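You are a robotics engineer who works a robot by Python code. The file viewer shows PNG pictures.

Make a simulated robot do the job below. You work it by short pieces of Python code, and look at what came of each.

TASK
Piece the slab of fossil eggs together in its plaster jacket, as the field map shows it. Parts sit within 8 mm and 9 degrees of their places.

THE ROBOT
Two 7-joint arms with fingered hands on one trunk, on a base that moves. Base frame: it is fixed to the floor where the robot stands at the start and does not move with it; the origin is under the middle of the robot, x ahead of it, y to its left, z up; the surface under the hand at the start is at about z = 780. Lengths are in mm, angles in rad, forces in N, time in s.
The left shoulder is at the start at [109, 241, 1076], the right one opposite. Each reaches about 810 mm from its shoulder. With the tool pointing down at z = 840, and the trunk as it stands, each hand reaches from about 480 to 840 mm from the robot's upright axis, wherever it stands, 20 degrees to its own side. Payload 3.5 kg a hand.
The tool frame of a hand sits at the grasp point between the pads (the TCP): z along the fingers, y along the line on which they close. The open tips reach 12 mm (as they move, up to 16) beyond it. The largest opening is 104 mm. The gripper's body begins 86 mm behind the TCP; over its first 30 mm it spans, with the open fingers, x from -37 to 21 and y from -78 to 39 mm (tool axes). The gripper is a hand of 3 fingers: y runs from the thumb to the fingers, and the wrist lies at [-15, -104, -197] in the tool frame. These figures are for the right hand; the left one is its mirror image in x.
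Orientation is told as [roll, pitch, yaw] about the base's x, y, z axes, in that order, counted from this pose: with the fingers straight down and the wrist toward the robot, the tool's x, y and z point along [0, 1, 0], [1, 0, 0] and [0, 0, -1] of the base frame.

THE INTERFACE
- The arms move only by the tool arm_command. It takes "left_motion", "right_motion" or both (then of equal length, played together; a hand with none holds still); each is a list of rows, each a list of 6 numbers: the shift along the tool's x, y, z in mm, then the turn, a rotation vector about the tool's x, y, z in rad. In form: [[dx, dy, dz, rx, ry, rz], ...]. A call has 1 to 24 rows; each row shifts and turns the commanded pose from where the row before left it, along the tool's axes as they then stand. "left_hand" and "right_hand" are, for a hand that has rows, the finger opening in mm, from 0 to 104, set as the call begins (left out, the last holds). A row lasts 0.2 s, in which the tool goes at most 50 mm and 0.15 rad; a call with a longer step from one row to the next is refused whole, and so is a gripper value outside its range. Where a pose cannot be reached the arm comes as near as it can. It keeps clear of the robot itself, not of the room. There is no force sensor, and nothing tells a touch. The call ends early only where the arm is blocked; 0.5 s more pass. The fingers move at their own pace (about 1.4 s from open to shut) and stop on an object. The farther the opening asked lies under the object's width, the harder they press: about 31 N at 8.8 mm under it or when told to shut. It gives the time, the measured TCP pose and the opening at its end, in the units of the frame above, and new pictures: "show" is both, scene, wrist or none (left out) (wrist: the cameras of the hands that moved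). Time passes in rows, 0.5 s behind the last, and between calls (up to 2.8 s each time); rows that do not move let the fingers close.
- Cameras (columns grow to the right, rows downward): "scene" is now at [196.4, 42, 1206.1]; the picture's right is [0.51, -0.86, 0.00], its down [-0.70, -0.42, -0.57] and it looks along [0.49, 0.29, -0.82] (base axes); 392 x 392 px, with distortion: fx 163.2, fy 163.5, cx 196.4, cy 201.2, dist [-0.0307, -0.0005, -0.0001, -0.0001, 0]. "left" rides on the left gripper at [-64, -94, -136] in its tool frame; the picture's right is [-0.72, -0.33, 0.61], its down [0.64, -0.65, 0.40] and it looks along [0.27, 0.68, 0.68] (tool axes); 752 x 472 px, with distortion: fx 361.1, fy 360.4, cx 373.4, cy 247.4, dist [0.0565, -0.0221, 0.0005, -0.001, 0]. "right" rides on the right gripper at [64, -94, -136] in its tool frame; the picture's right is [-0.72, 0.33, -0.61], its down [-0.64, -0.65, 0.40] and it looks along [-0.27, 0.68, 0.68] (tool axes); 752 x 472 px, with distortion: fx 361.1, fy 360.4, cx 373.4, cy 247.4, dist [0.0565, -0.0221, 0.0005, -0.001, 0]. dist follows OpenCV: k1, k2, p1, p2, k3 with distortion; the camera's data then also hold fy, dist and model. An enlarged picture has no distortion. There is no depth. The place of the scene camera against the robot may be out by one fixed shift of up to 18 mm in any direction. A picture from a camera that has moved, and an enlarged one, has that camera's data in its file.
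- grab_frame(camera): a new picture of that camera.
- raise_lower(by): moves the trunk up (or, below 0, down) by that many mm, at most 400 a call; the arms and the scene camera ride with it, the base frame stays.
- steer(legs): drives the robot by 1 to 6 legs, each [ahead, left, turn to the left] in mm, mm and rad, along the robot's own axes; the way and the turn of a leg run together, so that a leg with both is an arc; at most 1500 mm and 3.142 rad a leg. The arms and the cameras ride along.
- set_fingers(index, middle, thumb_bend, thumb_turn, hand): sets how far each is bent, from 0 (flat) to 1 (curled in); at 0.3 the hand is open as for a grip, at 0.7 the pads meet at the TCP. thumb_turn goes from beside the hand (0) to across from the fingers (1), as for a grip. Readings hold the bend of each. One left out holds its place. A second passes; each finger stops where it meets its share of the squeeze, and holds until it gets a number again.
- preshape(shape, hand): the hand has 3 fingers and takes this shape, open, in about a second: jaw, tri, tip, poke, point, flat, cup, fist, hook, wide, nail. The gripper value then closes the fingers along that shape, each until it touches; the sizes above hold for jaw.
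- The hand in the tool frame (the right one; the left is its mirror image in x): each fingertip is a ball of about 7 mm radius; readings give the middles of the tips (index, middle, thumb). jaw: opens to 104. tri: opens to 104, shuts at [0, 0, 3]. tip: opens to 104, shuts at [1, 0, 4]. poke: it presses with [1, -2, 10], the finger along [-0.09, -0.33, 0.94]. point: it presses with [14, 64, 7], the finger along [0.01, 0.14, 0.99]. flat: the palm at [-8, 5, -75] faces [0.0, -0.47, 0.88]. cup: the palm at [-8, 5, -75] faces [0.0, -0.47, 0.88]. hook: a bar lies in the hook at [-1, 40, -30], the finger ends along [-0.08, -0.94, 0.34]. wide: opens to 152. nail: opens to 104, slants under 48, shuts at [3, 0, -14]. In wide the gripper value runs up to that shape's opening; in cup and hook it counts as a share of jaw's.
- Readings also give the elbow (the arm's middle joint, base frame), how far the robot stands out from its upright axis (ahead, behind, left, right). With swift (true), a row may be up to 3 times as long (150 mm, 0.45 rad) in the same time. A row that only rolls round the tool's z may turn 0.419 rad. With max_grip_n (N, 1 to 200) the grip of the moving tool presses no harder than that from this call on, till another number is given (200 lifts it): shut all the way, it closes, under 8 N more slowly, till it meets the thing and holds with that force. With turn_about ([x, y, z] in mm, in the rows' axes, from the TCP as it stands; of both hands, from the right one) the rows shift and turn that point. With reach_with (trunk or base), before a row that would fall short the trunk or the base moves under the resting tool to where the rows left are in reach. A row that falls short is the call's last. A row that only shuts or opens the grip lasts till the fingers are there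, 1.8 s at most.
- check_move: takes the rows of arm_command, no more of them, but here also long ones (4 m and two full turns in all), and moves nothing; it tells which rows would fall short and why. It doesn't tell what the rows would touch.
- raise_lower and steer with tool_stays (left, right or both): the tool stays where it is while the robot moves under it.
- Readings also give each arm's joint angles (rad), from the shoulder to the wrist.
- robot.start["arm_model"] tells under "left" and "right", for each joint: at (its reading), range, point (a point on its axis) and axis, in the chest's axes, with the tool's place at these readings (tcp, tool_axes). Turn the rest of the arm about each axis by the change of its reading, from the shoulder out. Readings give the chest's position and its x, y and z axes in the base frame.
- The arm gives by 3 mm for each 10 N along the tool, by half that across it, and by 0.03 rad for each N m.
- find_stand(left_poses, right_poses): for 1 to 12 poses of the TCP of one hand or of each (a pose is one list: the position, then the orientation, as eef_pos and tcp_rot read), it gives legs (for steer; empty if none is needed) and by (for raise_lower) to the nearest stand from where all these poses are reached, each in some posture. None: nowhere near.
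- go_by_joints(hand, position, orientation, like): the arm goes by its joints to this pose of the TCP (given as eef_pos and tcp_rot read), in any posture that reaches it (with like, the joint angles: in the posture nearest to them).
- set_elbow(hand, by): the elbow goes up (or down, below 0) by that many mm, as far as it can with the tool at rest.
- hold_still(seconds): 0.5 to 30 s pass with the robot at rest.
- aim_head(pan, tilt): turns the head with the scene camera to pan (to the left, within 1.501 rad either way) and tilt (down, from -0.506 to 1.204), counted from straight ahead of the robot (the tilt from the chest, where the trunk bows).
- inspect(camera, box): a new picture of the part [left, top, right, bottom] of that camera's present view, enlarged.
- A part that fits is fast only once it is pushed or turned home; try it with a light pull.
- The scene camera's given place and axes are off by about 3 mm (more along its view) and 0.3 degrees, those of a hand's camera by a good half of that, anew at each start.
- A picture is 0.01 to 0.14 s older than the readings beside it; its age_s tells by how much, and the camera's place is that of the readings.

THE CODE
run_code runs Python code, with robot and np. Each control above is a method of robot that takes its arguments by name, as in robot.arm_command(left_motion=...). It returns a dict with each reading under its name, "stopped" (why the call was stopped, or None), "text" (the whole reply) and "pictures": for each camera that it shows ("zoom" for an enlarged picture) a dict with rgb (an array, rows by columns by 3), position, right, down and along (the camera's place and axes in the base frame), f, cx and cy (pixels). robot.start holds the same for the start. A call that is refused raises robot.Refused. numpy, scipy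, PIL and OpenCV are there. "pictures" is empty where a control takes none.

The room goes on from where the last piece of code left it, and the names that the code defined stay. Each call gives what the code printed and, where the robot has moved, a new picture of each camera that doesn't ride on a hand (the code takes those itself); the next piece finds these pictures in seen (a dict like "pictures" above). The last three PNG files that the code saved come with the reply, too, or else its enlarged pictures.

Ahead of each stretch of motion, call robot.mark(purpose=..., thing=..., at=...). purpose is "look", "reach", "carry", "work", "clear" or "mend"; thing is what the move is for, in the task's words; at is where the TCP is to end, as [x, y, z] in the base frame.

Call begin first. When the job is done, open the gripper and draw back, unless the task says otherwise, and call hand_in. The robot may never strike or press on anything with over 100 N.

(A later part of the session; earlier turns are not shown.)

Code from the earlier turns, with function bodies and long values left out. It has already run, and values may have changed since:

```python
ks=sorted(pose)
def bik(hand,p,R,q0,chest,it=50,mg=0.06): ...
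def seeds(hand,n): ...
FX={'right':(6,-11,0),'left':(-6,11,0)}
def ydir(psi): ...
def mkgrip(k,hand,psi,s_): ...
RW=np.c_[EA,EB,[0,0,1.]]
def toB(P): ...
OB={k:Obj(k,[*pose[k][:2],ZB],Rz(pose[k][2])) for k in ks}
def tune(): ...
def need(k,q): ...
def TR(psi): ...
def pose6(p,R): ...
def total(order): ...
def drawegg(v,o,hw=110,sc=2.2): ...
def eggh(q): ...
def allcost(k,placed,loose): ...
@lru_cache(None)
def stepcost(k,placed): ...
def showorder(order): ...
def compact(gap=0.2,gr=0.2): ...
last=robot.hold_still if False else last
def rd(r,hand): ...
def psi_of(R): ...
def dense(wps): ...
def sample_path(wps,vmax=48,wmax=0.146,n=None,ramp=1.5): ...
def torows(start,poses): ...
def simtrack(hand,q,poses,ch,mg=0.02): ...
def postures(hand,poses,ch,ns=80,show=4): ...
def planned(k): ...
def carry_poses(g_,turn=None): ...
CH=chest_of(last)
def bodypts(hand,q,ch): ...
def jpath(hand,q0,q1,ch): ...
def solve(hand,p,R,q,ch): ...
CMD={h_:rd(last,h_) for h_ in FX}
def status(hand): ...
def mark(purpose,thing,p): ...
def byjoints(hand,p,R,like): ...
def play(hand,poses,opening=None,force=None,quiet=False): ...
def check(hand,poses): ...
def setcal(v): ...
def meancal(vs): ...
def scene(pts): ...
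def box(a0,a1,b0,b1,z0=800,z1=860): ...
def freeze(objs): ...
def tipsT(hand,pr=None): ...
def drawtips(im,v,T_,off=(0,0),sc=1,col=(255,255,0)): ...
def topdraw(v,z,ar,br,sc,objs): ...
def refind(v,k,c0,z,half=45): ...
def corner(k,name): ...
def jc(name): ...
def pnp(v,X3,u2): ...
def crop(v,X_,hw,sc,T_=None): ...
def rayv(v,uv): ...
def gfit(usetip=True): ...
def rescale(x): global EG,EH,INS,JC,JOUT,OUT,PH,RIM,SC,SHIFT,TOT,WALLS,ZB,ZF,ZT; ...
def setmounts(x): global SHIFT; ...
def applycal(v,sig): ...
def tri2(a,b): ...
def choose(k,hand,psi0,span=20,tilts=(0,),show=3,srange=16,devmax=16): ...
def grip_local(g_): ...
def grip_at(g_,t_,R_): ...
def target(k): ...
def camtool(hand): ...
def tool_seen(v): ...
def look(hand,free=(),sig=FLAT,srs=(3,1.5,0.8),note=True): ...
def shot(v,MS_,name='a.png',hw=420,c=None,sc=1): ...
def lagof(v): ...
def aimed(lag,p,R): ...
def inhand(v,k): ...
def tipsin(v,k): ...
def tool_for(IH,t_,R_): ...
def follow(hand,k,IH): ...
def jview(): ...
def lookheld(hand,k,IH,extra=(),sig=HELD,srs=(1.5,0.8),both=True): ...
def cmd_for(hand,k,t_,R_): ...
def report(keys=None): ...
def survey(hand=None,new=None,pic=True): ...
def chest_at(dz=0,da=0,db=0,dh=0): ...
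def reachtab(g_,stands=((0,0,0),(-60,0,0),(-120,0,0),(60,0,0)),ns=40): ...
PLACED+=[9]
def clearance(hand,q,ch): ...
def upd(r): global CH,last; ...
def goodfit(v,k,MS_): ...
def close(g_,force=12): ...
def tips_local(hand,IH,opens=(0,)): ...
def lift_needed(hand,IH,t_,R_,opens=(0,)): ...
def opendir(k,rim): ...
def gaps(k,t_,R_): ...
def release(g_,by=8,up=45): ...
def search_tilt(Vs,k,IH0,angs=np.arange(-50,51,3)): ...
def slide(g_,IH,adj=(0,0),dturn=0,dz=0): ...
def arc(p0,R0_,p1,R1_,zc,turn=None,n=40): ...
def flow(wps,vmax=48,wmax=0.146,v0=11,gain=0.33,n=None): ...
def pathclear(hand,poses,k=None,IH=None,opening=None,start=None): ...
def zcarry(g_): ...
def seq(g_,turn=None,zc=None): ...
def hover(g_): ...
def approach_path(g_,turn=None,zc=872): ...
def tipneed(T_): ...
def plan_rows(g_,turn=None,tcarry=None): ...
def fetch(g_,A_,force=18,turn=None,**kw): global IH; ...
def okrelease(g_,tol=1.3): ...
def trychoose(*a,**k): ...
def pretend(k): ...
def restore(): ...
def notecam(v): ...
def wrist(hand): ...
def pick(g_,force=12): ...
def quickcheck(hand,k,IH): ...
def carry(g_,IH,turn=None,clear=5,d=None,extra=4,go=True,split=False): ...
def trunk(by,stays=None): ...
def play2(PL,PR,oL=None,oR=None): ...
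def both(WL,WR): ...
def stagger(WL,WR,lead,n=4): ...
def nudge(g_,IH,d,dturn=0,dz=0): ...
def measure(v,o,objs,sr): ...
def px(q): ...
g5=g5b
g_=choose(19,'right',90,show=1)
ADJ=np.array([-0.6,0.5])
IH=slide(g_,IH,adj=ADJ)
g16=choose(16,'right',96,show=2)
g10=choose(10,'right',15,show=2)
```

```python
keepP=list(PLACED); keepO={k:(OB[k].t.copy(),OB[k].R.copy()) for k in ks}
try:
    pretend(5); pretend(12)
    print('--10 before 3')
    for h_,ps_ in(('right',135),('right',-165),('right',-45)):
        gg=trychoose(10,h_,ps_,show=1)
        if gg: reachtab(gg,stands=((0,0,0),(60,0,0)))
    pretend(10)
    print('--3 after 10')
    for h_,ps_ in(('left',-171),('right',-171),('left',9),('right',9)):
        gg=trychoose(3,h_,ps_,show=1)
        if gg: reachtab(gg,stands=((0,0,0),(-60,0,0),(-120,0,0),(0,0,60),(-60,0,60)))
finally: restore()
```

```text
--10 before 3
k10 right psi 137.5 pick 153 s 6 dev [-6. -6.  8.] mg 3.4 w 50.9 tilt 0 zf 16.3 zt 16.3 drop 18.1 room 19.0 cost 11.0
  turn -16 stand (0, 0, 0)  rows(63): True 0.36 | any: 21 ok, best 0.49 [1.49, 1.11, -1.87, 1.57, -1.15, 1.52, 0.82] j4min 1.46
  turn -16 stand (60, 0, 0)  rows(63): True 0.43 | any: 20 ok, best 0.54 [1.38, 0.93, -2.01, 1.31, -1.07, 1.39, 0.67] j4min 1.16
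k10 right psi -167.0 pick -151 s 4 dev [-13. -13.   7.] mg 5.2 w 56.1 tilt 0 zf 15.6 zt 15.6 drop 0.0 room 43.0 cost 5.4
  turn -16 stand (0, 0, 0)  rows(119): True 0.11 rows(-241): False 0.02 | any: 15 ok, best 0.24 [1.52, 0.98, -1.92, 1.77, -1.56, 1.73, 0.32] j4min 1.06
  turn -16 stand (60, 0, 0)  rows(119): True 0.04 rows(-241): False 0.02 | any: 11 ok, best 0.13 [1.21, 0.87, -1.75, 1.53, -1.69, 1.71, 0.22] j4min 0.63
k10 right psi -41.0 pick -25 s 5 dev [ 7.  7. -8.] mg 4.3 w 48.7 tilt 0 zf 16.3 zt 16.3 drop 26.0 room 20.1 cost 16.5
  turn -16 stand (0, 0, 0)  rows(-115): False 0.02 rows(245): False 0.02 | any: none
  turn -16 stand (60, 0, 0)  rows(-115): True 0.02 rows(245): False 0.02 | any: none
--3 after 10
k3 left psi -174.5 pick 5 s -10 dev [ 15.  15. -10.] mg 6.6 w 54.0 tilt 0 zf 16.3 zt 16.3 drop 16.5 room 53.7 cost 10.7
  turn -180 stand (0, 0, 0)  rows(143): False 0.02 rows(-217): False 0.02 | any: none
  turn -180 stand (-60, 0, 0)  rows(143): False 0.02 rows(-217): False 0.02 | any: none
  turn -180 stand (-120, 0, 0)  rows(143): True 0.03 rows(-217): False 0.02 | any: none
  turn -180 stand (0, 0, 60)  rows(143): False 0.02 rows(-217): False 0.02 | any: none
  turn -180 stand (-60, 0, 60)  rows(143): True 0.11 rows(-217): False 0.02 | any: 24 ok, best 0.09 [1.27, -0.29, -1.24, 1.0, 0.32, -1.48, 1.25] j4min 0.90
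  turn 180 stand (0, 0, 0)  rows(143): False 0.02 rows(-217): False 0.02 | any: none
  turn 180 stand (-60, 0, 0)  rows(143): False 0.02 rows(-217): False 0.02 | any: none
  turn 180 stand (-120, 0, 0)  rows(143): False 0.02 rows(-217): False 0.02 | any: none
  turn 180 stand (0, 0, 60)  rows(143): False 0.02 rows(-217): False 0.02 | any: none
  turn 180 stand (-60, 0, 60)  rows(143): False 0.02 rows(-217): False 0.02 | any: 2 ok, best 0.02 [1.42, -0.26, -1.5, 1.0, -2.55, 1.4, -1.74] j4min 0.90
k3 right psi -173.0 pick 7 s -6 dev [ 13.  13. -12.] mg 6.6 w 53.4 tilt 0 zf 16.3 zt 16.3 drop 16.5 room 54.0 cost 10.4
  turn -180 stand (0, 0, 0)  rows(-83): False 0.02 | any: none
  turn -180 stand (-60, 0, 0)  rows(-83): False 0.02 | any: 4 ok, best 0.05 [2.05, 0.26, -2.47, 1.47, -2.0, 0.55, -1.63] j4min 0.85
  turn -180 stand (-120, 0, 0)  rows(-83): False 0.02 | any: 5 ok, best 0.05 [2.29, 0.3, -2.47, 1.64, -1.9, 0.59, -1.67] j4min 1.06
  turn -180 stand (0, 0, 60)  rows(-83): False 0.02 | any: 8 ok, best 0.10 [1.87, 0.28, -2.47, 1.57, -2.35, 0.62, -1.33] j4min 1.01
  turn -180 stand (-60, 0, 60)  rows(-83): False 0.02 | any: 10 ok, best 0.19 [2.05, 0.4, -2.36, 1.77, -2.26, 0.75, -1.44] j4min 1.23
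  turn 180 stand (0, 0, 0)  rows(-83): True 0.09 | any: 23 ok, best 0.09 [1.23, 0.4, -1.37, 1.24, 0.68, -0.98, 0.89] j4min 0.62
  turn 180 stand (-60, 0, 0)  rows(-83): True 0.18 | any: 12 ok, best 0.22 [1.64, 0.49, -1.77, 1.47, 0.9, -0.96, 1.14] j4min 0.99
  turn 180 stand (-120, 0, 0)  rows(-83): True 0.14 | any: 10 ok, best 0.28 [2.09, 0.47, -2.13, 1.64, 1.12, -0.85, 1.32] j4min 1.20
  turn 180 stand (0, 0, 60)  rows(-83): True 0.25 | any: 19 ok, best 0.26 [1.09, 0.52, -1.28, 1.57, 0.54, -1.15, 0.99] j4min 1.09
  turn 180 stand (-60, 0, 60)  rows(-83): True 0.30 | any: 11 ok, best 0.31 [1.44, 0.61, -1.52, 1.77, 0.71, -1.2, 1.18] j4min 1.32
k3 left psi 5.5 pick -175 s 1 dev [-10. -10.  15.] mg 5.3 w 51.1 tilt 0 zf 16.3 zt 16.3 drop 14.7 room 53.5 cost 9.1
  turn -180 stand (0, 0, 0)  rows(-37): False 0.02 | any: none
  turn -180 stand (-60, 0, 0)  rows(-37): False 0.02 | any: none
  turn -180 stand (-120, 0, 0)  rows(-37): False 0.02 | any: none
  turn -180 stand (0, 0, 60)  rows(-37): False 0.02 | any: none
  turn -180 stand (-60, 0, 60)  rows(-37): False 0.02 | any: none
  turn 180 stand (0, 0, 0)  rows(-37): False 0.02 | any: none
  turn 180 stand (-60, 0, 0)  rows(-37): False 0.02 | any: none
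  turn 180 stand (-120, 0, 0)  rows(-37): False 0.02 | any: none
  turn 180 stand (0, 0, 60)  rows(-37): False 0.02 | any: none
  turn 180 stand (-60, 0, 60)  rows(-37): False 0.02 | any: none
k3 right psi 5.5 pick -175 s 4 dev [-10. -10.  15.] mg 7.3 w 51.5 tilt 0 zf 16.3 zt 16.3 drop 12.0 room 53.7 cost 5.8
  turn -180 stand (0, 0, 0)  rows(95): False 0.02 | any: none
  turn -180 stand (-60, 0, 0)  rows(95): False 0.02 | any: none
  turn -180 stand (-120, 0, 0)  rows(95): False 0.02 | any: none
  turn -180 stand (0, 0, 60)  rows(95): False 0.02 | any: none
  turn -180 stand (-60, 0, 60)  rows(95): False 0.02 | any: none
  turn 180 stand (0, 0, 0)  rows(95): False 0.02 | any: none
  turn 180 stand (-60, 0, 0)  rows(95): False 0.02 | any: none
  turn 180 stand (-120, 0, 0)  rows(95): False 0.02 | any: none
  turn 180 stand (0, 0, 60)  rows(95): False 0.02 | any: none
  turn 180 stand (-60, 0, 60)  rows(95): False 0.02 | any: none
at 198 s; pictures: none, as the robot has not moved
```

```python
keepP=list(PLACED); keepO={k:(OB[k].t.copy(),OB[k].R.copy()) for k in ks}
try:
    for k in(5,12,10,3): pretend(k)
    print('--17')
    for h_,ps_ in(('right',39),('right',-141)):
        gg=trychoose(17,h_,ps_,show=1)
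        if gg: reachtab(gg,stands=((0,0,0),(-60,0,0),(60,0,0),(0,0,60)))
    pretend(17); print('--16')
    for h_,ps_ in(('right',96),('right',-84),('right',0)):
        gg=trychoose(16,h_,ps_,show=1)
        if gg: reachtab(gg,stands=((0,0,0),(60,0,0)))
    pretend(16); print('--14')
    for h_,ps_ in(('right',-18),('right',162),('right',90),('right',-90)):
        gg=trychoose(14,h_,ps_,show=1)
        if gg: reachtab(gg,stands=((0,0,0),(60,0,0),(-60,0,0)))
    pretend(14); print('--13')
    for h_,ps_ in(('right',99),('right',-81)):
        gg=trychoose(13,h_,ps_,show=1)
        if gg: reachtab(gg,stands=((0,0,0),(60,0,0),(-60,0,0)))
finally: restore()
```

```text
--17
k17 right psi 40.0 pick -43 s 2 dev [-0. -0.  0.] mg 9.6 w 46.4 tilt 0 zf 15.6 zt 15.6 drop 0.0 room 66.5 cost 0.1
  turn 83 stand (0, 0, 0)  rows(-133): True 0.49 rows(227): False 0.02 | any: 16 ok, best 0.60 [1.47, 0.65, -1.81, 1.5, 0.75, -1.32, 1.87] j4min 1.39
  turn 83 stand (-60, 0, 0)  rows(-133): True 0.37 rows(227): False 0.02 | any: 15 ok, best 0.45 [1.49, 0.76, -1.58, 1.7, 0.73, -1.54, 1.78] j4min 1.63
  turn 83 stand (60, 0, 0)  rows(-133): True 0.65 rows(227): False 0.02 | any: 17 ok, best 0.66 [1.0, 0.52, -1.29, 1.22, 0.42, -1.31, 1.6] j4min 1.05
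  turn 83 stand (0, 0, 60)  rows(-133): True 0.36 rows(227): False 0.02 | any: 16 ok, best 0.45 [1.42, 0.78, -1.79, 1.78, 0.66, -1.45, 1.98] j4min 1.68
k17 right psi -140.0 pick 137 s 2 dev [ 0.  0. -0.] mg 2.2 w 46.4 tilt 0 zf 15.6 zt 15.6 drop 0.0 room 66.3 cost 3.0
  turn 83 stand (0, 0, 0)  rows(47): False 0.02 | any: none
  turn 83 stand (-60, 0, 0)  rows(47): False 0.02 | any: none
  turn 83 stand (60, 0, 0)  rows(47): False 0.02 | any: none
  turn 83 stand (0, 0, 60)  rows(47): False 0.02 | any: none
--16
k16 right psi 95.5 pick 51 s 0 dev [-11. -11.   4.] mg 6.1 w 53.4 tilt 0 zf 16.3 zt 16.3 drop 12.0 room 6.1 cost 5.4
  turn 45 stand (0, 0, 0)  rows(-39): True 0.69 | any: 25 ok, best 0.70 [0.75, 1.29, -0.96, 1.43, 1.99, -0.86, -1.1] j4min 1.32
  turn 45 stand (60, 0, 0)  rows(-39): True 0.65 | any: 28 ok, best 0.73 [0.74, 1.12, -1.06, 1.18, 2.04, -0.83, -1.27] j4min 1.00
k16 right psi -87.5 pick -132 s 0 dev [ 7.  7. -8.] mg 4.6 w 54.1 tilt 0 zf 16.3 zt 16.3 drop 20.9 room 3.8 cost 12.7
  turn 45 stand (0, 0, 0)  rows(138): False 0.02 rows(-222): False 0.02 | any: 9 ok, best 0.09 [1.81, 0.67, -2.46, 1.31, -1.42, 1.45, -0.3] j4min 1.13
  turn 45 stand (60, 0, 0)  rows(138): False 0.02 rows(-222): True 0.02 | any: 11 ok, best 0.11 [1.26, 0.67, -1.77, 0.99, -1.87, 1.65, -0.42] j4min 0.78
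k16 right psi -3.5 pick -48 s -1 dev [-2. -2. -9.] mg 6.4 w 50.3 tilt 0 zf 16.3 zt 16.3 drop 12.4 room -1.2 cost 14.8
  turn 45 stand (0, 0, 0)  rows(-138): True 0.27 rows(222): False 0.02 | any: 18 ok, best 0.34 [1.53, 1.25, -1.98, 1.93, 0.61, -1.2, 1.91] j4min 1.83
  turn 45 stand (60, 0, 0)  rows(-138): True 0.44 rows(222): False 0.02 | any: 14 ok, best 0.52 [1.08, 1.12, -1.65, 1.71, 0.5, -1.14, 1.87] j4min 1.57
--14
k14 right psi -15.5 pick 164 s 14 dev [-12. -12.  11.] mg 2.0 w 51.0 tilt 0 zf 16.3 zt 16.3 drop 12.1 room 6.1 cost 9.8
  turn -180 stand (0, 0, 0)  rows(74): True 0.15 | any: 13 ok, best 0.21 [1.5, 1.07, -1.89, 1.27, 1.91, -1.68, -2.73] j4min 1.15
  turn -180 stand (60, 0, 0)  rows(74): True 0.05 | any: 1 ok, best 0.04 [1.2, 0.89, -1.71, 0.95, 1.83, -1.66, -2.85] j4min 0.73
  turn -180 stand (-60, 0, 0)  rows(74): True 0.02 | any: 8 ok, best 0.17 [1.73, 1.21, -1.91, 1.48, 1.92, -1.78, -2.62] j4min 1.41
  turn 180 stand (0, 0, 0)  rows(74): False 0.02 | any: 11 ok, best 0.21 [1.53, 1.06, -1.95, 1.27, -1.21, 1.65, 0.41] j4min 1.15
  turn 180 stand (60, 0, 0)  rows(74): False 0.02 | any: 13 ok, best 0.20 [1.18, 0.9, -1.65, 0.95, -1.35, 1.68, 0.29] j4min 0.73
  turn 180 stand (-60, 0, 0)  rows(74): False 0.02 | any: 8 ok, best 0.22 [1.9, 1.18, -2.16, 1.48, -1.15, 1.71, 0.49] j4min 1.41
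k14 right psi 167.5 pick -13 s -1 dev [  8.   8. -15.] mg 6.1 w 46.7 tilt 0 zf 16.3 zt 16.3 drop 12.8 room 10.2 cost 6.9
  turn -180 stand (0, 0, 0)  rows(-103): False 0.02 | any: none
  turn -180 stand (60, 0, 0)  rows(-103): False 0.02 | any: none
  turn -180 stand (-60, 0, 0)  rows(-103): False 0.02 | any: none
  turn 180 stand (0, 0, 0)  rows(-103): False 0.03 | any: none
  turn 180 stand (60, 0, 0)  rows(-103): False 0.02 | any: none
  turn 180 stand (-60, 0, 0)  rows(-103): False 0.16 | any: 2 ok, best 0.08 [-0.43, 0.85, 0.59, 2.3, 0.75, -1.26, 0.47] j4min 0.81
k14 right psi 88.0 pick -92 s 7 dev [ 2.  2. -3.] mg 9.5 w 52.2 tilt 0 zf 16.3 zt 16.3 drop 12.0 room -7.1 cost 24.7
  turn -180 stand (0, 0, 0)  rows(178): False 0.02 rows(-182): False 0.02 | any: 7 ok, best 0.09 [1.9, 1.06, -2.47, 2.0, -2.13, 1.46, -0.43] j4min 1.40
  turn -180 stand (60, 0, 0)  rows(178): False 0.02 rows(-182): False 0.02 | any: 10 ok, best 0.10 [1.65, 0.91, -2.46, 1.78, -2.13, 1.3, -0.38] j4min 1.13
  turn -180 stand (-60, 0, 0)  rows(178): False 0.02 rows(-182): False 0.02 | any: 2 ok, best 0.02 [1.18, 1.33, -1.34, 2.18, -2.27, 1.9, -0.7] j4min 1.60
  turn 180 stand (0, 0, 0)  rows(178): False 0.02 rows(-182): True 0.14 | any: 14 ok, best 0.10 [0.68, 1.16, -0.97, 2.0, 0.65, -1.88, 2.34] j4min 1.51
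  turn 180 stand (60, 0, 0)  rows(178): False 0.02 rows(-182): True 0.22 | any: 11 ok, best 0.28 [0.92, 1.08, -1.45, 1.78, 0.7, -1.65, 2.46] j4min 1.23
  turn 180 stand (-60, 0, 0)  rows(178): False 0.02 rows(-182): False 0.02 | any: none
k14 right psi -93.5 pick 86 s -3 dev [-2. -2.  4.] mg 6.5 w 52.4 tilt 0 zf 16.3 zt 16.3 drop 20.7 room -7.0 cost 32.1
  turn -180 stand (0, 0, 0)  rows(-4): False 0.02 | any: none
  turn -180 stand (60, 0, 0)  rows(-4): False 0.02 | any: none
  turn -180 stand (-60, 0, 0)  rows(-4): False 0.02 | any: none
  turn 180 stand (0, 0, 0)  rows(-4): False 0.02 | any: none
  turn 180 stand (60, 0, 0)  rows(-4): False 0.02 | any: none
  turn 180 stand (-60, 0, 0)  rows(-4): False 0.02 | any: 8 ok, best 0.02 [0.1, 1.25, 0.06, 1.62, -1.25, 1.51, 1.64] j4min 1.01
--13
k13 right psi 98.5 pick 16 s -10 dev [ 6.  6. -5.] mg 5.8 w 48.6 tilt 0 zf 16.3 zt 16.3 drop 12.8 room 48.6 cost 6.4
  turn 82 stand (0, 0, 0)  rows(-74): True 0.06 | any: none
  turn 82 stand (60, 0, 0)  rows(-74): True 0.27 | any: 21 ok, best 0.27 [-0.32, 0.17, 0.23, 2.22, 0.47, -1.27, -0.36] j4min 0.74
  turn 82 stand (-60, 0, 0)  rows(-74): False 0.02 | any: none
k13 right psi -80.0 pick -162 s 7 dev [-7. -7.  5.] mg 6.9 w 47.3 tilt 0 zf 16.3 zt 16.3 drop 16.1 room 50.5 cost 7.2
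  turn 82 stand (0, 0, 0)  rows(108): False 0.02 rows(-252): False 0.02 | any: 10 ok, best 0.09 [1.4, 0.84, -1.76, 1.83, -1.44, 1.72, 0.71] j4min 0.88
  turn 82 stand (60, 0, 0)  rows(108): False 0.02 rows(-252): False 0.02 | any: none
  turn 82 stand (-60, 0, 0)  rows(108): False 0.02 rows(-252): False 0.02 | any: 5 ok, best 0.02 [1.46, 0.94, -1.6, 2.02, -1.36, 1.87, 0.84] j4min 1.16
at 198 s; pictures: none, as the robot has not moved
```

```python
def options(k,hand,psi0,span=20,srange=18,devmax=17):
    pl=[j for j in PLACED]; out=[]
    for psi in np.radians(np.arange(psi0-span,psi0+span+.1,1.5)):
        for s_ in np.arange(-srange,srange+.1,1.):
            g=mkgrip(k,hand,psi,s_)
            if not g or np.abs(g['dev']).max()>devmax or g['mg']<2: continue
            u=ydir(psi); B=g['balls']; sg=np.array([1,1,-1.])[:,None]
            nd=np.max([need(j,B+sg*u*o_) for o_ in(0,2,3) for j in pl]+[np.full(3,-1e3)],0)
            out.append((g['mg'],max(0,nd.max()-16.3),np.degrees(psi),s_,g['dev'].round(0),s_+(FX[hand][0]+FX[hand][1])/2,(nd-16.3).round(1)))
    for m in(2,3,4,5,6,7,8):
        c=[o for o in out if o[0]>=m]
        if c: o=min(c,key=lambda o:o[1]+0.05*np.abs(o[4]).max()); print('  mg>=%d: mg %.1f drop %.1f psi %.1f s %.0f dev %s com %.1f need %s'%(m,*o))
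keepP=list(PLACED); keepO={k:(OB[k].t.copy(),OB[k].R.copy()) for k in ks}
try:
    for k in(5,12,10): pretend(k)
    print(3); options(3,'right',-173)
    for k in(3,17,16): pretend(k)
    print(14); options(14,'right',-15)
    pretend(14); print(13); options(13,'right',98)
finally: restore()
print(FX)
```

```text
3
  mg>=2: mg 2.0 drop 12.2 psi -170.5 s -12 dev [ 11.  11. -14.] com -14.5 need [   12.2    12.  -1008.3]
  mg>=3: mg 3.0 drop 13.1 psi -170.5 s -11 dev [ 11.  11. -14.] com -13.5 need [   13.1    12.  -1008.3]
  mg>=4: mg 4.1 drop 13.9 psi -170.5 s -10 dev [ 11.  11. -14.] com -12.5 need [   13.9    12.  -1008.3]
  mg>=5: mg 5.2 drop 15.3 psi -172.0 s -8 dev [ 12.  12. -13.] com -10.5 need [   15.3    12.  -1008.3]
  mg>=6: mg 6.2 drop 15.9 psi -172.0 s -7 dev [ 12.  12. -13.] com -9.5 need [   15.9    12.  -1008.3]
  mg>=7: mg 7.2 drop 16.5 psi -172.0 s -6 dev [ 12.  12. -13.] com -8.5 need [   16.5    12.  -1008.3]
  mg>=8: mg 8.2 drop 17.6 psi -172.0 s -5 dev [ 12.  12. -13.] com -7.5 need [   17.6    12.  -1008.3]
14
  mg>=2: mg 2.0 drop 12.5 psi -15.5 s 14 dev [-12. -12.  11.] com 11.5 need [11.9 12.5 12. ]
  mg>=3: mg 3.0 drop 13.8 psi -15.5 s 13 dev [-12. -12.  11.] com 10.5 need [12.  13.8 12. ]
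  mg>=4: mg 4.1 drop 14.4 psi -15.5 s 12 dev [-12. -12.  11.] com 9.5 need [12.  14.4 12. ]
  mg>=5: mg 5.1 drop 15.4 psi -15.5 s 11 dev [-12. -12.  11.] com 8.5 need [12.  15.4 12. ]
  mg>=6: mg 6.1 drop 16.3 psi -15.5 s 10 dev [-12. -12.  11.] com 7.5 need [12.  16.3 12. ]
  mg>=7: mg 7.1 drop 17.0 psi -15.5 s 9 dev [-12. -12.  11.] com 6.5 need [12. 17. 12.]
  mg>=8: mg 8.2 drop 17.7 psi -15.5 s 8 dev [-12. -12.  11.] com 5.5 need [12.  17.7 12. ]
13
  mg>=2: mg 2.1 drop 12.0 psi 99.0 s -14 dev [ 6.  6. -6.] com -16.5 need [12.  11.9 12. ]
  mg>=3: mg 3.1 drop 12.0 psi 99.0 s -13 dev [ 6.  6. -6.] com -15.5 need [12. 12. 12.]
  mg>=4: mg 4.1 drop 12.0 psi 99.0 s -12 dev [ 6.  6. -6.] com -14.5 need [12. 12. 12.]
  mg>=5: mg 5.1 drop 12.0 psi 99.0 s -11 dev [ 6.  6. -6.] com -13.5 need [12. 12. 12.]
  mg>=6: mg 6.1 drop 13.0 psi 99.0 s -10 dev [ 6.  6. -6.] com -12.5 need [13. 12. 12.]
  mg>=7: mg 7.1 drop 14.3 psi 99.0 s -9 dev [ 6.  6. -6.] com -11.5 need [14.3 12.  12. ]
  mg>=8: mg 8.1 drop 15.4 psi 99.0 s -8 dev [ 6.  6. -6.] com -10.5 need [15.4 12.  12. ]
{'right': (6, -11, 0), 'left': (-6, 11, 0)}
at 198 s; pictures: none, as the robot has not moved
```

```python
A_=approach_path(g16)
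print(check('right',A_),pathclear('right',A_,opening=g16['w']+15))
ok,mm,Q=simtrack('right',[last['right_joint angles']],A_,CH); cl=clearance('right',Q[:,0],CH); print(ok,mm,cl)
assert cl['wall']>15 and ok[0]
```

```text
every row is in reach [(15.7, 16), (21.6, 'wall'), (28.8, 11)]
[ True] [0.73855956] {'table': -18.0, 'board': 188.0, 'back': 353.0, 'wall': 13.0}
Traceback (most recent call last):
  File "code118", line 4, in <module>
    assert cl['wall']>15 and ok[0]
           ^^^^^^^^^^^^^^^^^^^^^^^
AssertionError
at 198 s; pictures: scene
```

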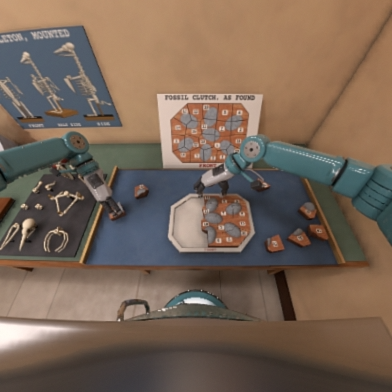

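```python
B=bodypts('right',Q[-1:,0],CH)[0]; i=np.argsort(-B[:,0])[:6]; print(i,B[i].round(0)); print(B.shape, Q[-1,0].round(2))
print(B.round(0))
print(last['right_elbow'] if 'right_elbow' in last else [k for k in last])
```

```text
[7 8 6 9 1 4] [[ 495. -198. 1120.]
 [ 475.  -27. 1040.]
 [ 475. -280. 1160.]
 [ 450.   -6.  996.]
 [ 438.  -16.  833.]
 [ 409. -102.  979.]]
(10, 3) [ 1.01  1.31 -1.33  1.42  2.12 -0.76 -1.18]
[[ 331.   71.  833.]
 [ 438.  -16.  833.]
 [ 385.   27.  828.]
 [ 327.   75.  903.]
 [ 409. -102.  979.]
 [ 362.   46.  963.]
 [ 475. -280. 1160.]
 [ 495. -198. 1120.]
 [ 475.  -27. 1040.]
 [ 450.   -6.  996.]]
[401.4, -113.8, 1111.3]
at 198 s; pictures: none, as the robot has not moved
```

```python
keepP=list(PLACED); keepO={k:(OB[k].t.copy(),OB[k].R.copy()) for k in ks}
GG={}; SEQ={}
try:
    pretend(5); pretend(12)
    for k,ps_,tn,kw in((16,96,None,{}),(10,15,None,{}),(13,99,None,{}),(3,-173,np.pi*1.002,{}),(14,-18,-np.pi*0.999,{}),(17,39,None,dict(tilts=(12,)))):
        GG[k]=choose(k,'right',ps_,show=1,**kw); SEQ[k]=seq(GG[k],tn); pretend(k)
finally: restore()
```

```text
k16 right psi 95.5 pick 51 s 0 dev [-11. -11.   4.] mg 6.1 w 53.4 tilt 0 zf 16.3 zt 16.3 drop 12.0 room 6.1 cost 5.4
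k10 right psi 14.5 pick 30 s 6 dev [  6.   6. -15.] mg 6.9 w 53.5 tilt 0 zf 15.6 zt 15.6 drop 0.0 room 38.3 cost 4.3
k13 right psi 100.0 pick 18 s -2 dev [ 5.  5. -7.] mg 14.7 w 46.8 tilt 0 zf 16.3 zt 16.3 drop 12.0 room 40.7 cost 3.7
k3 right psi -172.0 pick 8 s -6 dev [ 12.  12. -13.] mg 7.2 w 53.4 tilt 0 zf 16.3 zt 16.3 drop 16.5 room 54.0 cost 10.0
k14 right psi -17.0 pick 163 s 2 dev [-11. -11.  12.] mg 13.7 w 46.2 tilt 0 zf 16.3 zt 16.3 drop 12.0 room 17.3 cost 5.1
k17 right psi 40.0 pick -43 s 3 dev [-0. -0.  0.] mg 8.6 w 46.4 tilt 12 zf 16.2 zt 29.1 drop 12.0 room 66.5 cost 5.7
at 198 s; pictures: none, as the robot has not moved
```

```python
import time
t0=time.time()
def simseq(order,st_,q0=None,start=None,hand='right'):
    ch=chest_at(*st_); q=np.array(q0 if q0 is not None else last[hand+'_joint angles'],float); cur=start or CMD[hand]; out=[]
    for k in order:
        P=SEQ[k]; A_=sample_path(arc(*cur,*P[0],868),ramp=0); ok,mm,Q=simtrack(hand,[q],[cur]+A_+P,ch)
        out.append('%d:%s %.2f w%d'%(k,'ok' if ok[0] else 'NO',mm[0],clearance(hand,Q[:,0],ch)['wall'])); cur=P[-1]
        if ok[0]: q=Q[-1,0]
        else:
            q,_=solve(hand,*cur,[1.2,0.5,-1.48,1.39,1.67,-0.89,-0.87],ch)
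    return out
for st_ in((0,-80,0),(40,-80,0),(60,-80,0),(0,-120,0),(40,-120,0),(20,-100,30),(60,-100,50),(60,-140,40),(0,-160,0)):
    print(st_,simseq([16,10,13,3,14,17],st_),round(time.time()-t0))
    if time.time()-t0>100: break
```

```text
(0, -80, 0) ['16:ok 0.54 w34', '10:NO 0.02 w91', '13:NO 0.02 w93', '3:ok 0.24 w227', '14:NO 0.02 w35', '17:ok 0.13 w206'] 1
(40, -80, 0) ['16:ok 0.55 w34', '10:ok 0.15 w91', '13:ok 0.15 w95', '3:ok 0.31 w250', '14:NO 0.02 w42', '17:ok 0.26 w223'] 2
(60, -80, 0) ['16:ok 0.21 w34', '10:ok 0.23 w92', '13:ok 0.22 w98', '3:ok 0.24 w265', '14:NO 0.02 w46', '17:ok 0.32 w234'] 4
(0, -120, 0) ['16:ok 0.53 w34', '10:NO 0.02 w117', '13:NO 0.02 w133', '3:ok 0.24 w248', '14:NO 0.02 w46', '17:ok 0.15 w229'] 5
(40, -120, 0) ['16:NO 0.02 w31', '10:ok 0.15 w117', '13:ok 0.15 w133', '3:ok 0.25 w270', '14:NO 0.02 w16', '17:ok 0.28 w245'] 7
(20, -100, 30) ['16:ok 0.45 w34', '10:NO 0.02 w104', '13:NO 0.02 w113', '3:ok 0.30 w226', '14:NO 0.02 w37', '17:ok 0.13 w207'] 9
(60, -100, 50) ['16:ok 0.42 w34', '10:NO 0.02 w104', '13:NO 0.10 w113', '3:ok 0.37 w234', '14:NO 0.02 w43', '17:ok 0.22 w213'] 10
(60, -140, 40) ['16:NO 0.02 w33', '10:NO 0.02 w131', '13:NO 0.13 w153', '3:ok 0.35 w263', '14:NO 0.02 w12', '17:ok 0.28 w242'] 12
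(0, -160, 0) ['16:NO 0.03 w36', '10:NO 0.02 w134', '13:NO 0.02 w173', '3:ok 0.23 w272', '14:NO 0.02 w18', '17:ok 0.20 w253'] 13
at 198 s; pictures: none, as the robot has not moved
```

```python
keepP=list(PLACED); keepO={k:(OB[k].t.copy(),OB[k].R.copy()) for k in ks}
try:
    for k in(5,12,16,10,13): pretend(k)
    g14b0=choose(14,'right',165,show=2)
    pretend(3)
    g14b=choose(14,'right',165,show=2); SEQ['14b']=seq(g14b,np.pi*1.001); SEQ['14c']=seq(GG[14],np.pi*1.001)
finally: restore()
def anypost(P,st_,hand='right',ns=60):
    ch=chest_at(*st_); q,ok=bik(hand,np.repeat(toB(P[0][0])[None],ns,0),np.repeat((RW@P[0][1])[None],ns,0),seeds(hand,ns),ch,60,0.1); q=q[ok]
    if not len(q): return 'none'
    ok,mm,Q=simtrack(hand,q,P,ch)
    if not ok.any(): return 'pick only'
    i=np.argmax(np.where(ok,mm,-1)); return '%.2f %s w%d'%(mm[i],Q[0,i].round(1).tolist(),clearance(hand,Q[:,i],ch)['wall'])
for st_ in((45,-70,0),(45,-40,0),(0,-70,0),(0,-30,0),(45,-70,-50),(0,0,0),(45,-70,50)):
    print(st_)
    for kk in(14,'14c','14b'): print('    ',kk,anypost(SEQ[kk],st_))
```

```text
k14 right psi 164.5 pick -16 s 2 dev [ 11.  11. -12.] mg 7.5 w 45.5 tilt 0 zf 13.5 zt 13.5 drop 0.0 room 11.2 cost 3.9
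k14 right psi 164.5 pick -16 s 3 dev [ 11.  11. -12.] mg 8.5 w 45.1 tilt 0 zf 13.5 zt 13.5 drop 0.0 room 12.2 cost 3.9
k14 right psi 164.5 pick -16 s 2 dev [ 11.  11. -12.] mg 7.5 w 45.5 tilt 0 zf 16.3 zt 16.3 drop 12.0 room 11.2 cost 5.1
k14 right psi 164.5 pick -16 s 3 dev [ 11.  11. -12.] mg 8.5 w 45.1 tilt 0 zf 16.3 zt 16.3 drop 12.0 room 12.2 cost 5.1
(45, -70, 0)
     14 pick only
     14c 0.26 [1.3, 0.9, -2.0, 0.7, -1.1, 1.7, 0.1] w35
     14b pick only
(45, -40, 0)
     14 pick only
     14c 0.28 [1.4, 0.9, -2.0, 0.9, -1.1, 1.6, 0.2] w35
     14b pick only
(0, -70, 0)
     14 0.03 [1.1, 1.1, -1.3, 1.0, 1.6, -1.9, -2.9] w35
     14c 0.31 [1.6, 1.0, -2.1, 1.0, -1.1, 1.7, 0.2] w35
     14b 0.24 [0.8, 1.7, -1.4, 2.0, 0.5, -0.5, 1.3] w83
(0, -30, 0)
     14 0.14 [1.6, 1.0, -2.0, 1.2, 2.0, -1.7, -2.8] w35
     14c 0.27 [1.6, 1.0, -2.0, 1.2, -1.2, 1.6, 0.3] w35
     14b 0.25 [0.9, 1.7, -1.5, 2.1, 0.4, -0.6, 1.4] w43
(45, -70, -50)
     14 none
     14c none
     14b pick only
(0, 0, 0)
     14 0.16 [1.4, 1.1, -1.7, 1.3, 1.9, -1.7, -2.7] w35
     14c 0.19 [1.6, 1.0, -2.1, 1.3, -1.1, 1.6, 0.4] w35
     14b pick only
(45, -70, 50)
     14 0.03 [1.0, 1.1, -1.3, 1.1, 1.6, -1.8, -2.9] w35
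     14c 0.28 [1.4, 1.1, -2.0, 1.1, -1.2, 1.6, 0.2] w35
     14b 0.39 [1.2, 1.7, -2.0, 1.9, 0.2, -0.4, 1.5] w83
at 198 s; pictures: none, as the robot has not moved
```

```python
keepP=list(PLACED); keepO={k:(OB[k].t.copy(),OB[k].R.copy()) for k in ks}
try:
    SEQ[5]=seq(g5); pretend(5); g12=choose(12,'left',-89,show=3); SEQ[12]=seq(g12)
finally: restore()
for st_ in((0,0,0),(0,-70,0),(45,-70,0),(35,-60,0)):
    ch=chest_at(*st_); q=last['left_joint angles']; q,_=solve('left',*CMD['left'],q,ch)
    ok,mm,Q=simtrack('left',[q],SEQ[5],ch); cur=SEQ[5][-1]; A_=sample_path(arc(*cur,*SEQ[12][0],868,np.radians(193)),ramp=0)
    ok2,mm2,Q2=simtrack('left',Q[-1],A_+SEQ[12],ch)
    print(st_,ok,mm.round(2),ok2,mm2.round(2),simseq([16,10,13,3],st_))
```

```text
k12 left psi -89.5 pick 24 s 0 dev [ 4.  4. -4.] mg 7.2 w 52.7 tilt 0 zf 16.3 zt 16.3 drop 12.0 room 101.2 cost 2.6
k12 left psi -88.0 pick 26 s -1 dev [ 2.  2. -5.] mg 7.3 w 53.0 tilt 0 zf 16.3 zt 16.3 drop 12.0 room 101.1 cost 2.8
k12 left psi -89.5 pick 24 s -1 dev [ 4.  4. -4.] mg 7.8 w 52.9 tilt 0 zf 16.3 zt 16.3 drop 12.3 room 102.1 cost 2.8
(0, 0, 0) [ True] [0.46] [ True] [0.52] ['16:ok 0.69 w15', '10:NO 0.02 w13', '13:NO 0.02 w19', '3:ok 0.08 w194']
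(0, -70, 0) [ True] [0.22] [ True] [0.34] ['16:ok 0.55 w34', '10:NO 0.02 w83', '13:NO 0.02 w83', '3:ok 0.24 w222']
(45, -70, 0) [ True] [0.1] [ True] [0.27] ['16:ok 0.56 w34', '10:ok 0.17 w83', '13:ok 0.16 w86', '3:ok 0.26 w250']
(35, -60, 0) [ True] [0.18] [ True] [0.32] ['16:ok 0.56 w34', '10:ok 0.14 w73', '13:ok 0.12 w76', '3:ok 0.25 w239']
at 198 s; pictures: none, as the robot has not moved
```

```python
pw=np.array([250,35,880.]); P=flow(arc(*CMD['right'],pw,TR(np.radians(65)),880),v0=16,gain=0.5)
assert 'every row' in check('right',P); print(pathclear('right',P))
mark('clear','jacket, on the way to piece 16',pw); play('right',P,opening=g16['w']+13)
g_=choose(5,'left',-168,show=1)
mark('reach','piece 5',grip_at(g_,OB[5].t,OB[5].R)[0])
IH=pick(g_,force=18)
IH=carry(g_,IH,go=False)
```

```text
[(31.0, 19), (31.1, 11), (33.1, 7)]
right t=199.5 tcp [250.9  34.4 881.5] psi 65.0 lag [ 0.9 -0.6  1.5] [-0.  1.  0.] w 65.7 tips [[6.2, 40.3, 4.9], [-11.3, 40.4, 4.1], [-0.6, -41.0, 2.7]] q [ 1.2   1.19 -1.4   1.7   1.85 -0.82 -0.87]
k5 left psi -168.5 pick -138 s -3 dev [-12. -12.  12.] mg 11.3 w 52.2 tilt 0 zf 15.6 zt 15.6 drop 0.0 room 22.1 cost 4.0
seen tcp-read [ 0.4 -0.  -0.3] [ 1. -1.  0.] cam sd [0.47 0.52 0.38] | 5: d[-0.1  0.1  0.  -0.  -0.  -0.1] n124/128
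seen tcp-read [0.1 0.8 0.7] [2. 1. 4.] cam sd [0.42 0.35 0.35] | 5: d[ 0.3 -0.1 -0.   0.   0.   0.2] n117/121
off [ 0.2 -0.7  0.4] tips over foot [15.1 15.9 16.8]
left t=202.2 tcp [-355.2   23.   809. ] psi -138.1 lag [ 0.8 -0.5 -0.1] [ 1.  2. -9.] w 45.7 tips [[-6.1, 28.2, 3.7], [10.4, 31.8, 3.8], [-0.3, -32.0, 2.4]] q [ 1.32  0.7  -1.67  0.99  2.06 -1.51 -2.24]
seen tcp-read [0.3 0.9 0.6] [3. 3. 4.] cam sd [0.45 0.37 0.42] | 5: d[-0.2  0.8 -0.2  0.2  0.3  0.8] n100/105
tip heights [16.1 16.  17.4] from faces [4.7 5.2 5.4]
drop 0.6 open 0.88 off [-4.9 -2.8  0. ] first stop 12.6 gaps there {18: 5.1, 8: 5.6, 'rim': -2.7} at target {18: 0.0, 8: 0.6, 'rim': 0.1}
14 rows; clear [(5.1, 18), (5.1, 'rim'), (5.6, 8)]
at 202 s; pictures: scene, a.png
```

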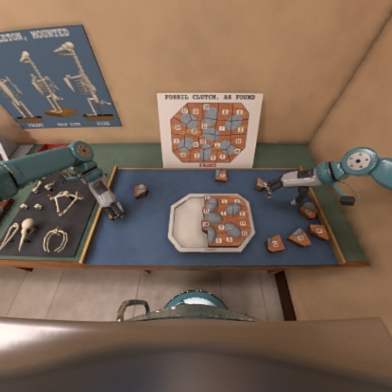

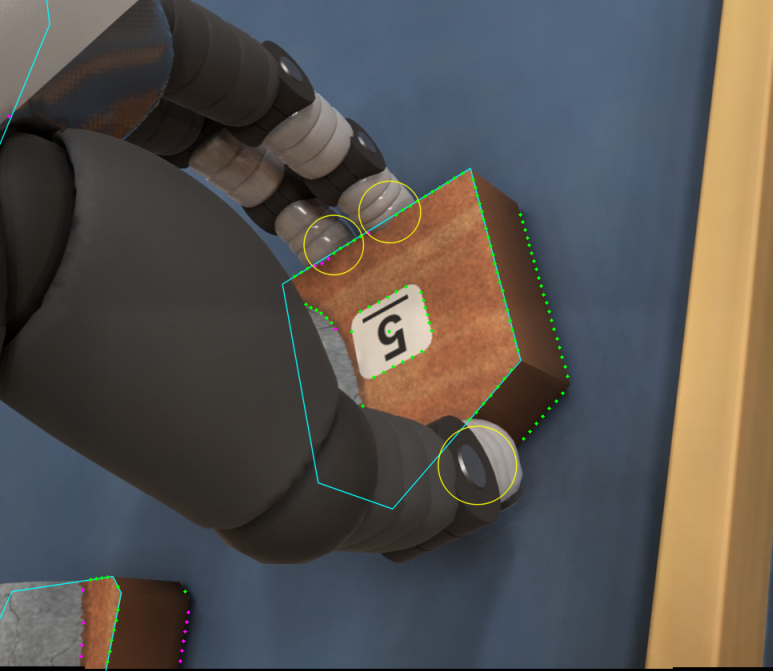

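```python
IH=carry(g_,IH)
```

```text
drop 0.6 open 0.88 off [-4.9 -2.8  0. ] first stop 12.6 gaps there {18: 5.1, 8: 5.6, 'rim': -2.7} at target {18: 0.0, 8: 0.6, 'rim': 0.1}
14 rows; clear [(5.1, 18), (5.1, 'rim'), (5.6, 8)]
left t=205.6 tcp [-43.3 -91.4 836.8] psi -169.8 lag [-1.8 -0.4  0.8] [-5.  5. -5.] w 44.2 tips [[-5.8, 27.0, 4.7], [10.8, 30.8, 2.7], [0.8, -31.5, 3.5]] q [ 1.36  0.1  -1.74  1.33  1.94 -1.42 -1.8 ]
held 5: slip [ 1.1  0.7 -0.2  0.1  0.2 -1.9] n101/106 n28/30 sd [0.11 0.14 0.15] [0.23 0.25 0.19] | from target [-4.3 -2.9 12.8] [-0.1  0.3 -2.2] cam sd [0.12 0.29 0.16]
   nb 8 moved [-0.1 -0.   0.1] n [19, 73]
   nb 18 moved [-0.2  0.2 -0. ] n [38, 32]
gaps {18: 4.7, 8: 4.2, 'rim': -3.8}
at 206 s; pictures: scene, a.png, b.png
```

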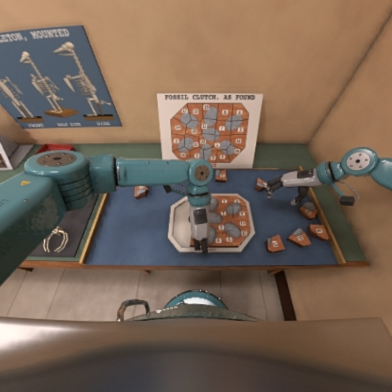

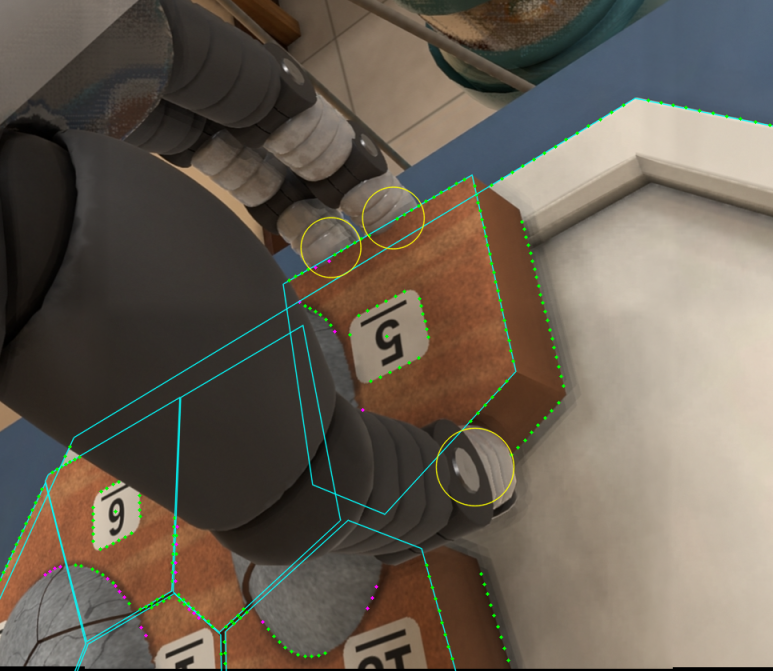

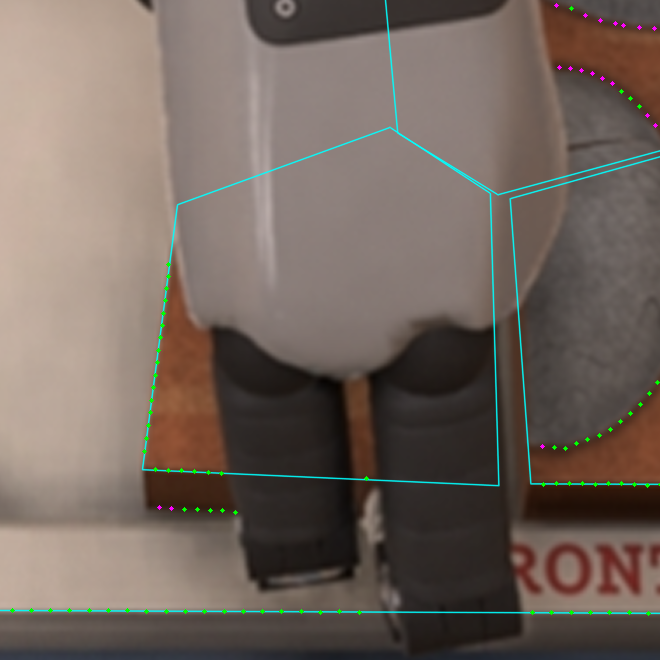

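```python
ADJ=np.array([0.0,0.4]); IH=slide(g_,IH,adj=ADJ); print(okrelease(g_))
```

```text
release height 0.8
left t=206.8 tcp [-37.2 -89.3 825. ] psi -167.8 lag [ 0.2 -1.4  0.9] [ 1.  3. -7.] w 44.2 tips [[-5.8, 27.0, 4.7], [10.8, 30.8, 2.7], [0.3, -31.4, 2.9]] q [ 1.34  0.09 -1.76  1.3   1.94 -1.38 -1.81]
held 5: slip [-0.5  0.1  0.1 -0.1  0.4  0.7] n100/106 n27/28 sd [0.1  0.13 0.15] [0.23 0.24 0.17] | from target [-0.2  0.4  0.8] [0.3 0.2 0.6] cam sd [0.14 0.28 0.18]
   nb 8 moved [ 0. -0.  0.] n [14, 73]
   nb 18 moved [0.1 0.3 0.1] n [40, 32]
gaps {18: 0.2, 8: 0.6, 'rim': 0.2} fingers clear by 1.9
None
at 207 s; pictures: scene, a.png, b.png
```

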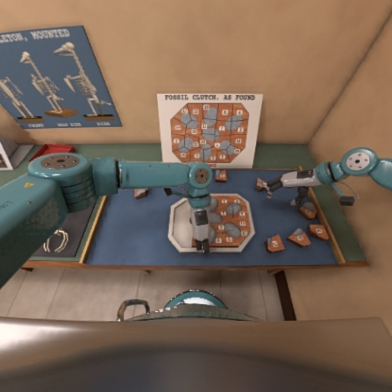

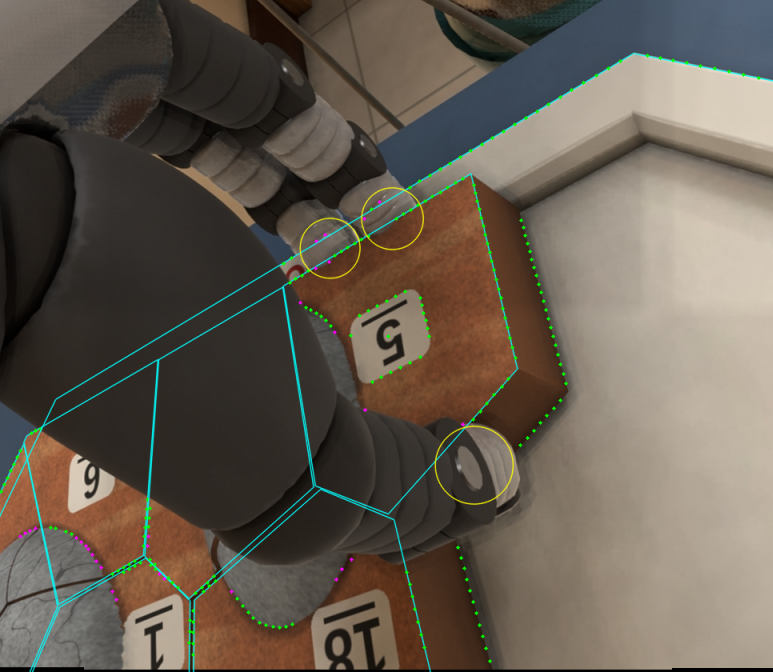

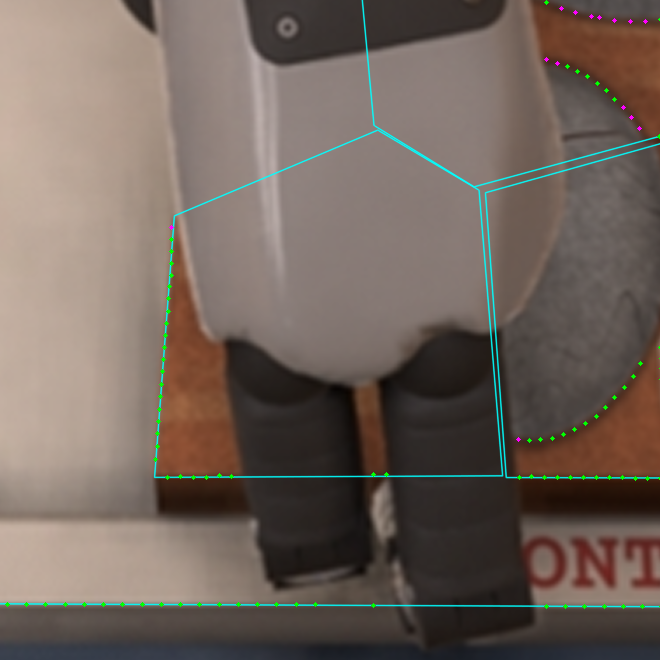

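```python
Vs,MS_=release(g_,by=7)
g_=choose(12,'left',-89,show=1); A_=plan_rows(g_,turn=np.radians(192))
g12z=choose(12,'left',-23,show=1)
```

```text
20:(0.3,-0.2,-0.6°) 6:(0.3,-0.4,-0.2°) 1:(-0.3,0.2,-0.1°) 7:(-0.8,-0.0,-1.4°) 9:(-0.3,-0.2,-0.2°) 11:(-1.5,1.1,0.5°) 15:(-0.8,0.2,0.7°) 18:(-1.0,1.1,-0.5°) 2:(0.3,-0.2,0.6°) 4:(-0.8,0.1,-0.6°) 8:(0.4,0.5,-0.1°) 19:(-0.6,1.6,-0.8°) 5:(-0.5,0.5,0.5°)
free fit of 5 [-0.5  0.4 -0.1] [-0.2  0.1  0.4] sd [0.1  0.13 0.15] [29, 129]
gaps {18: 0.4, 8: 0.9, 'rim': 0.5}
k12 left psi -89.5 pick 24 s 0 dev [ 4.  4. -4.] mg 7.2 w 52.7 tilt 0 zf 16.3 zt 16.3 drop 12.0 room 101.2 cost 2.6
26 rows: every row is in reach [(11.9, 12), (24.3, 5), (25.3, 18)]
 my model [ True] [0.52] {'table': -51.0, 'board': 102.0, 'back': 269.0, 'wall': 527.0}
k12 left psi -23.5 pick 90 s 1 dev [ 11.  11. -11.] mg 7.6 w 50.6 tilt 0 zf 13.5 zt 13.5 drop 0.0 room 89.7 cost 3.8
at 209 s; pictures: scene, b.png, a.png
```

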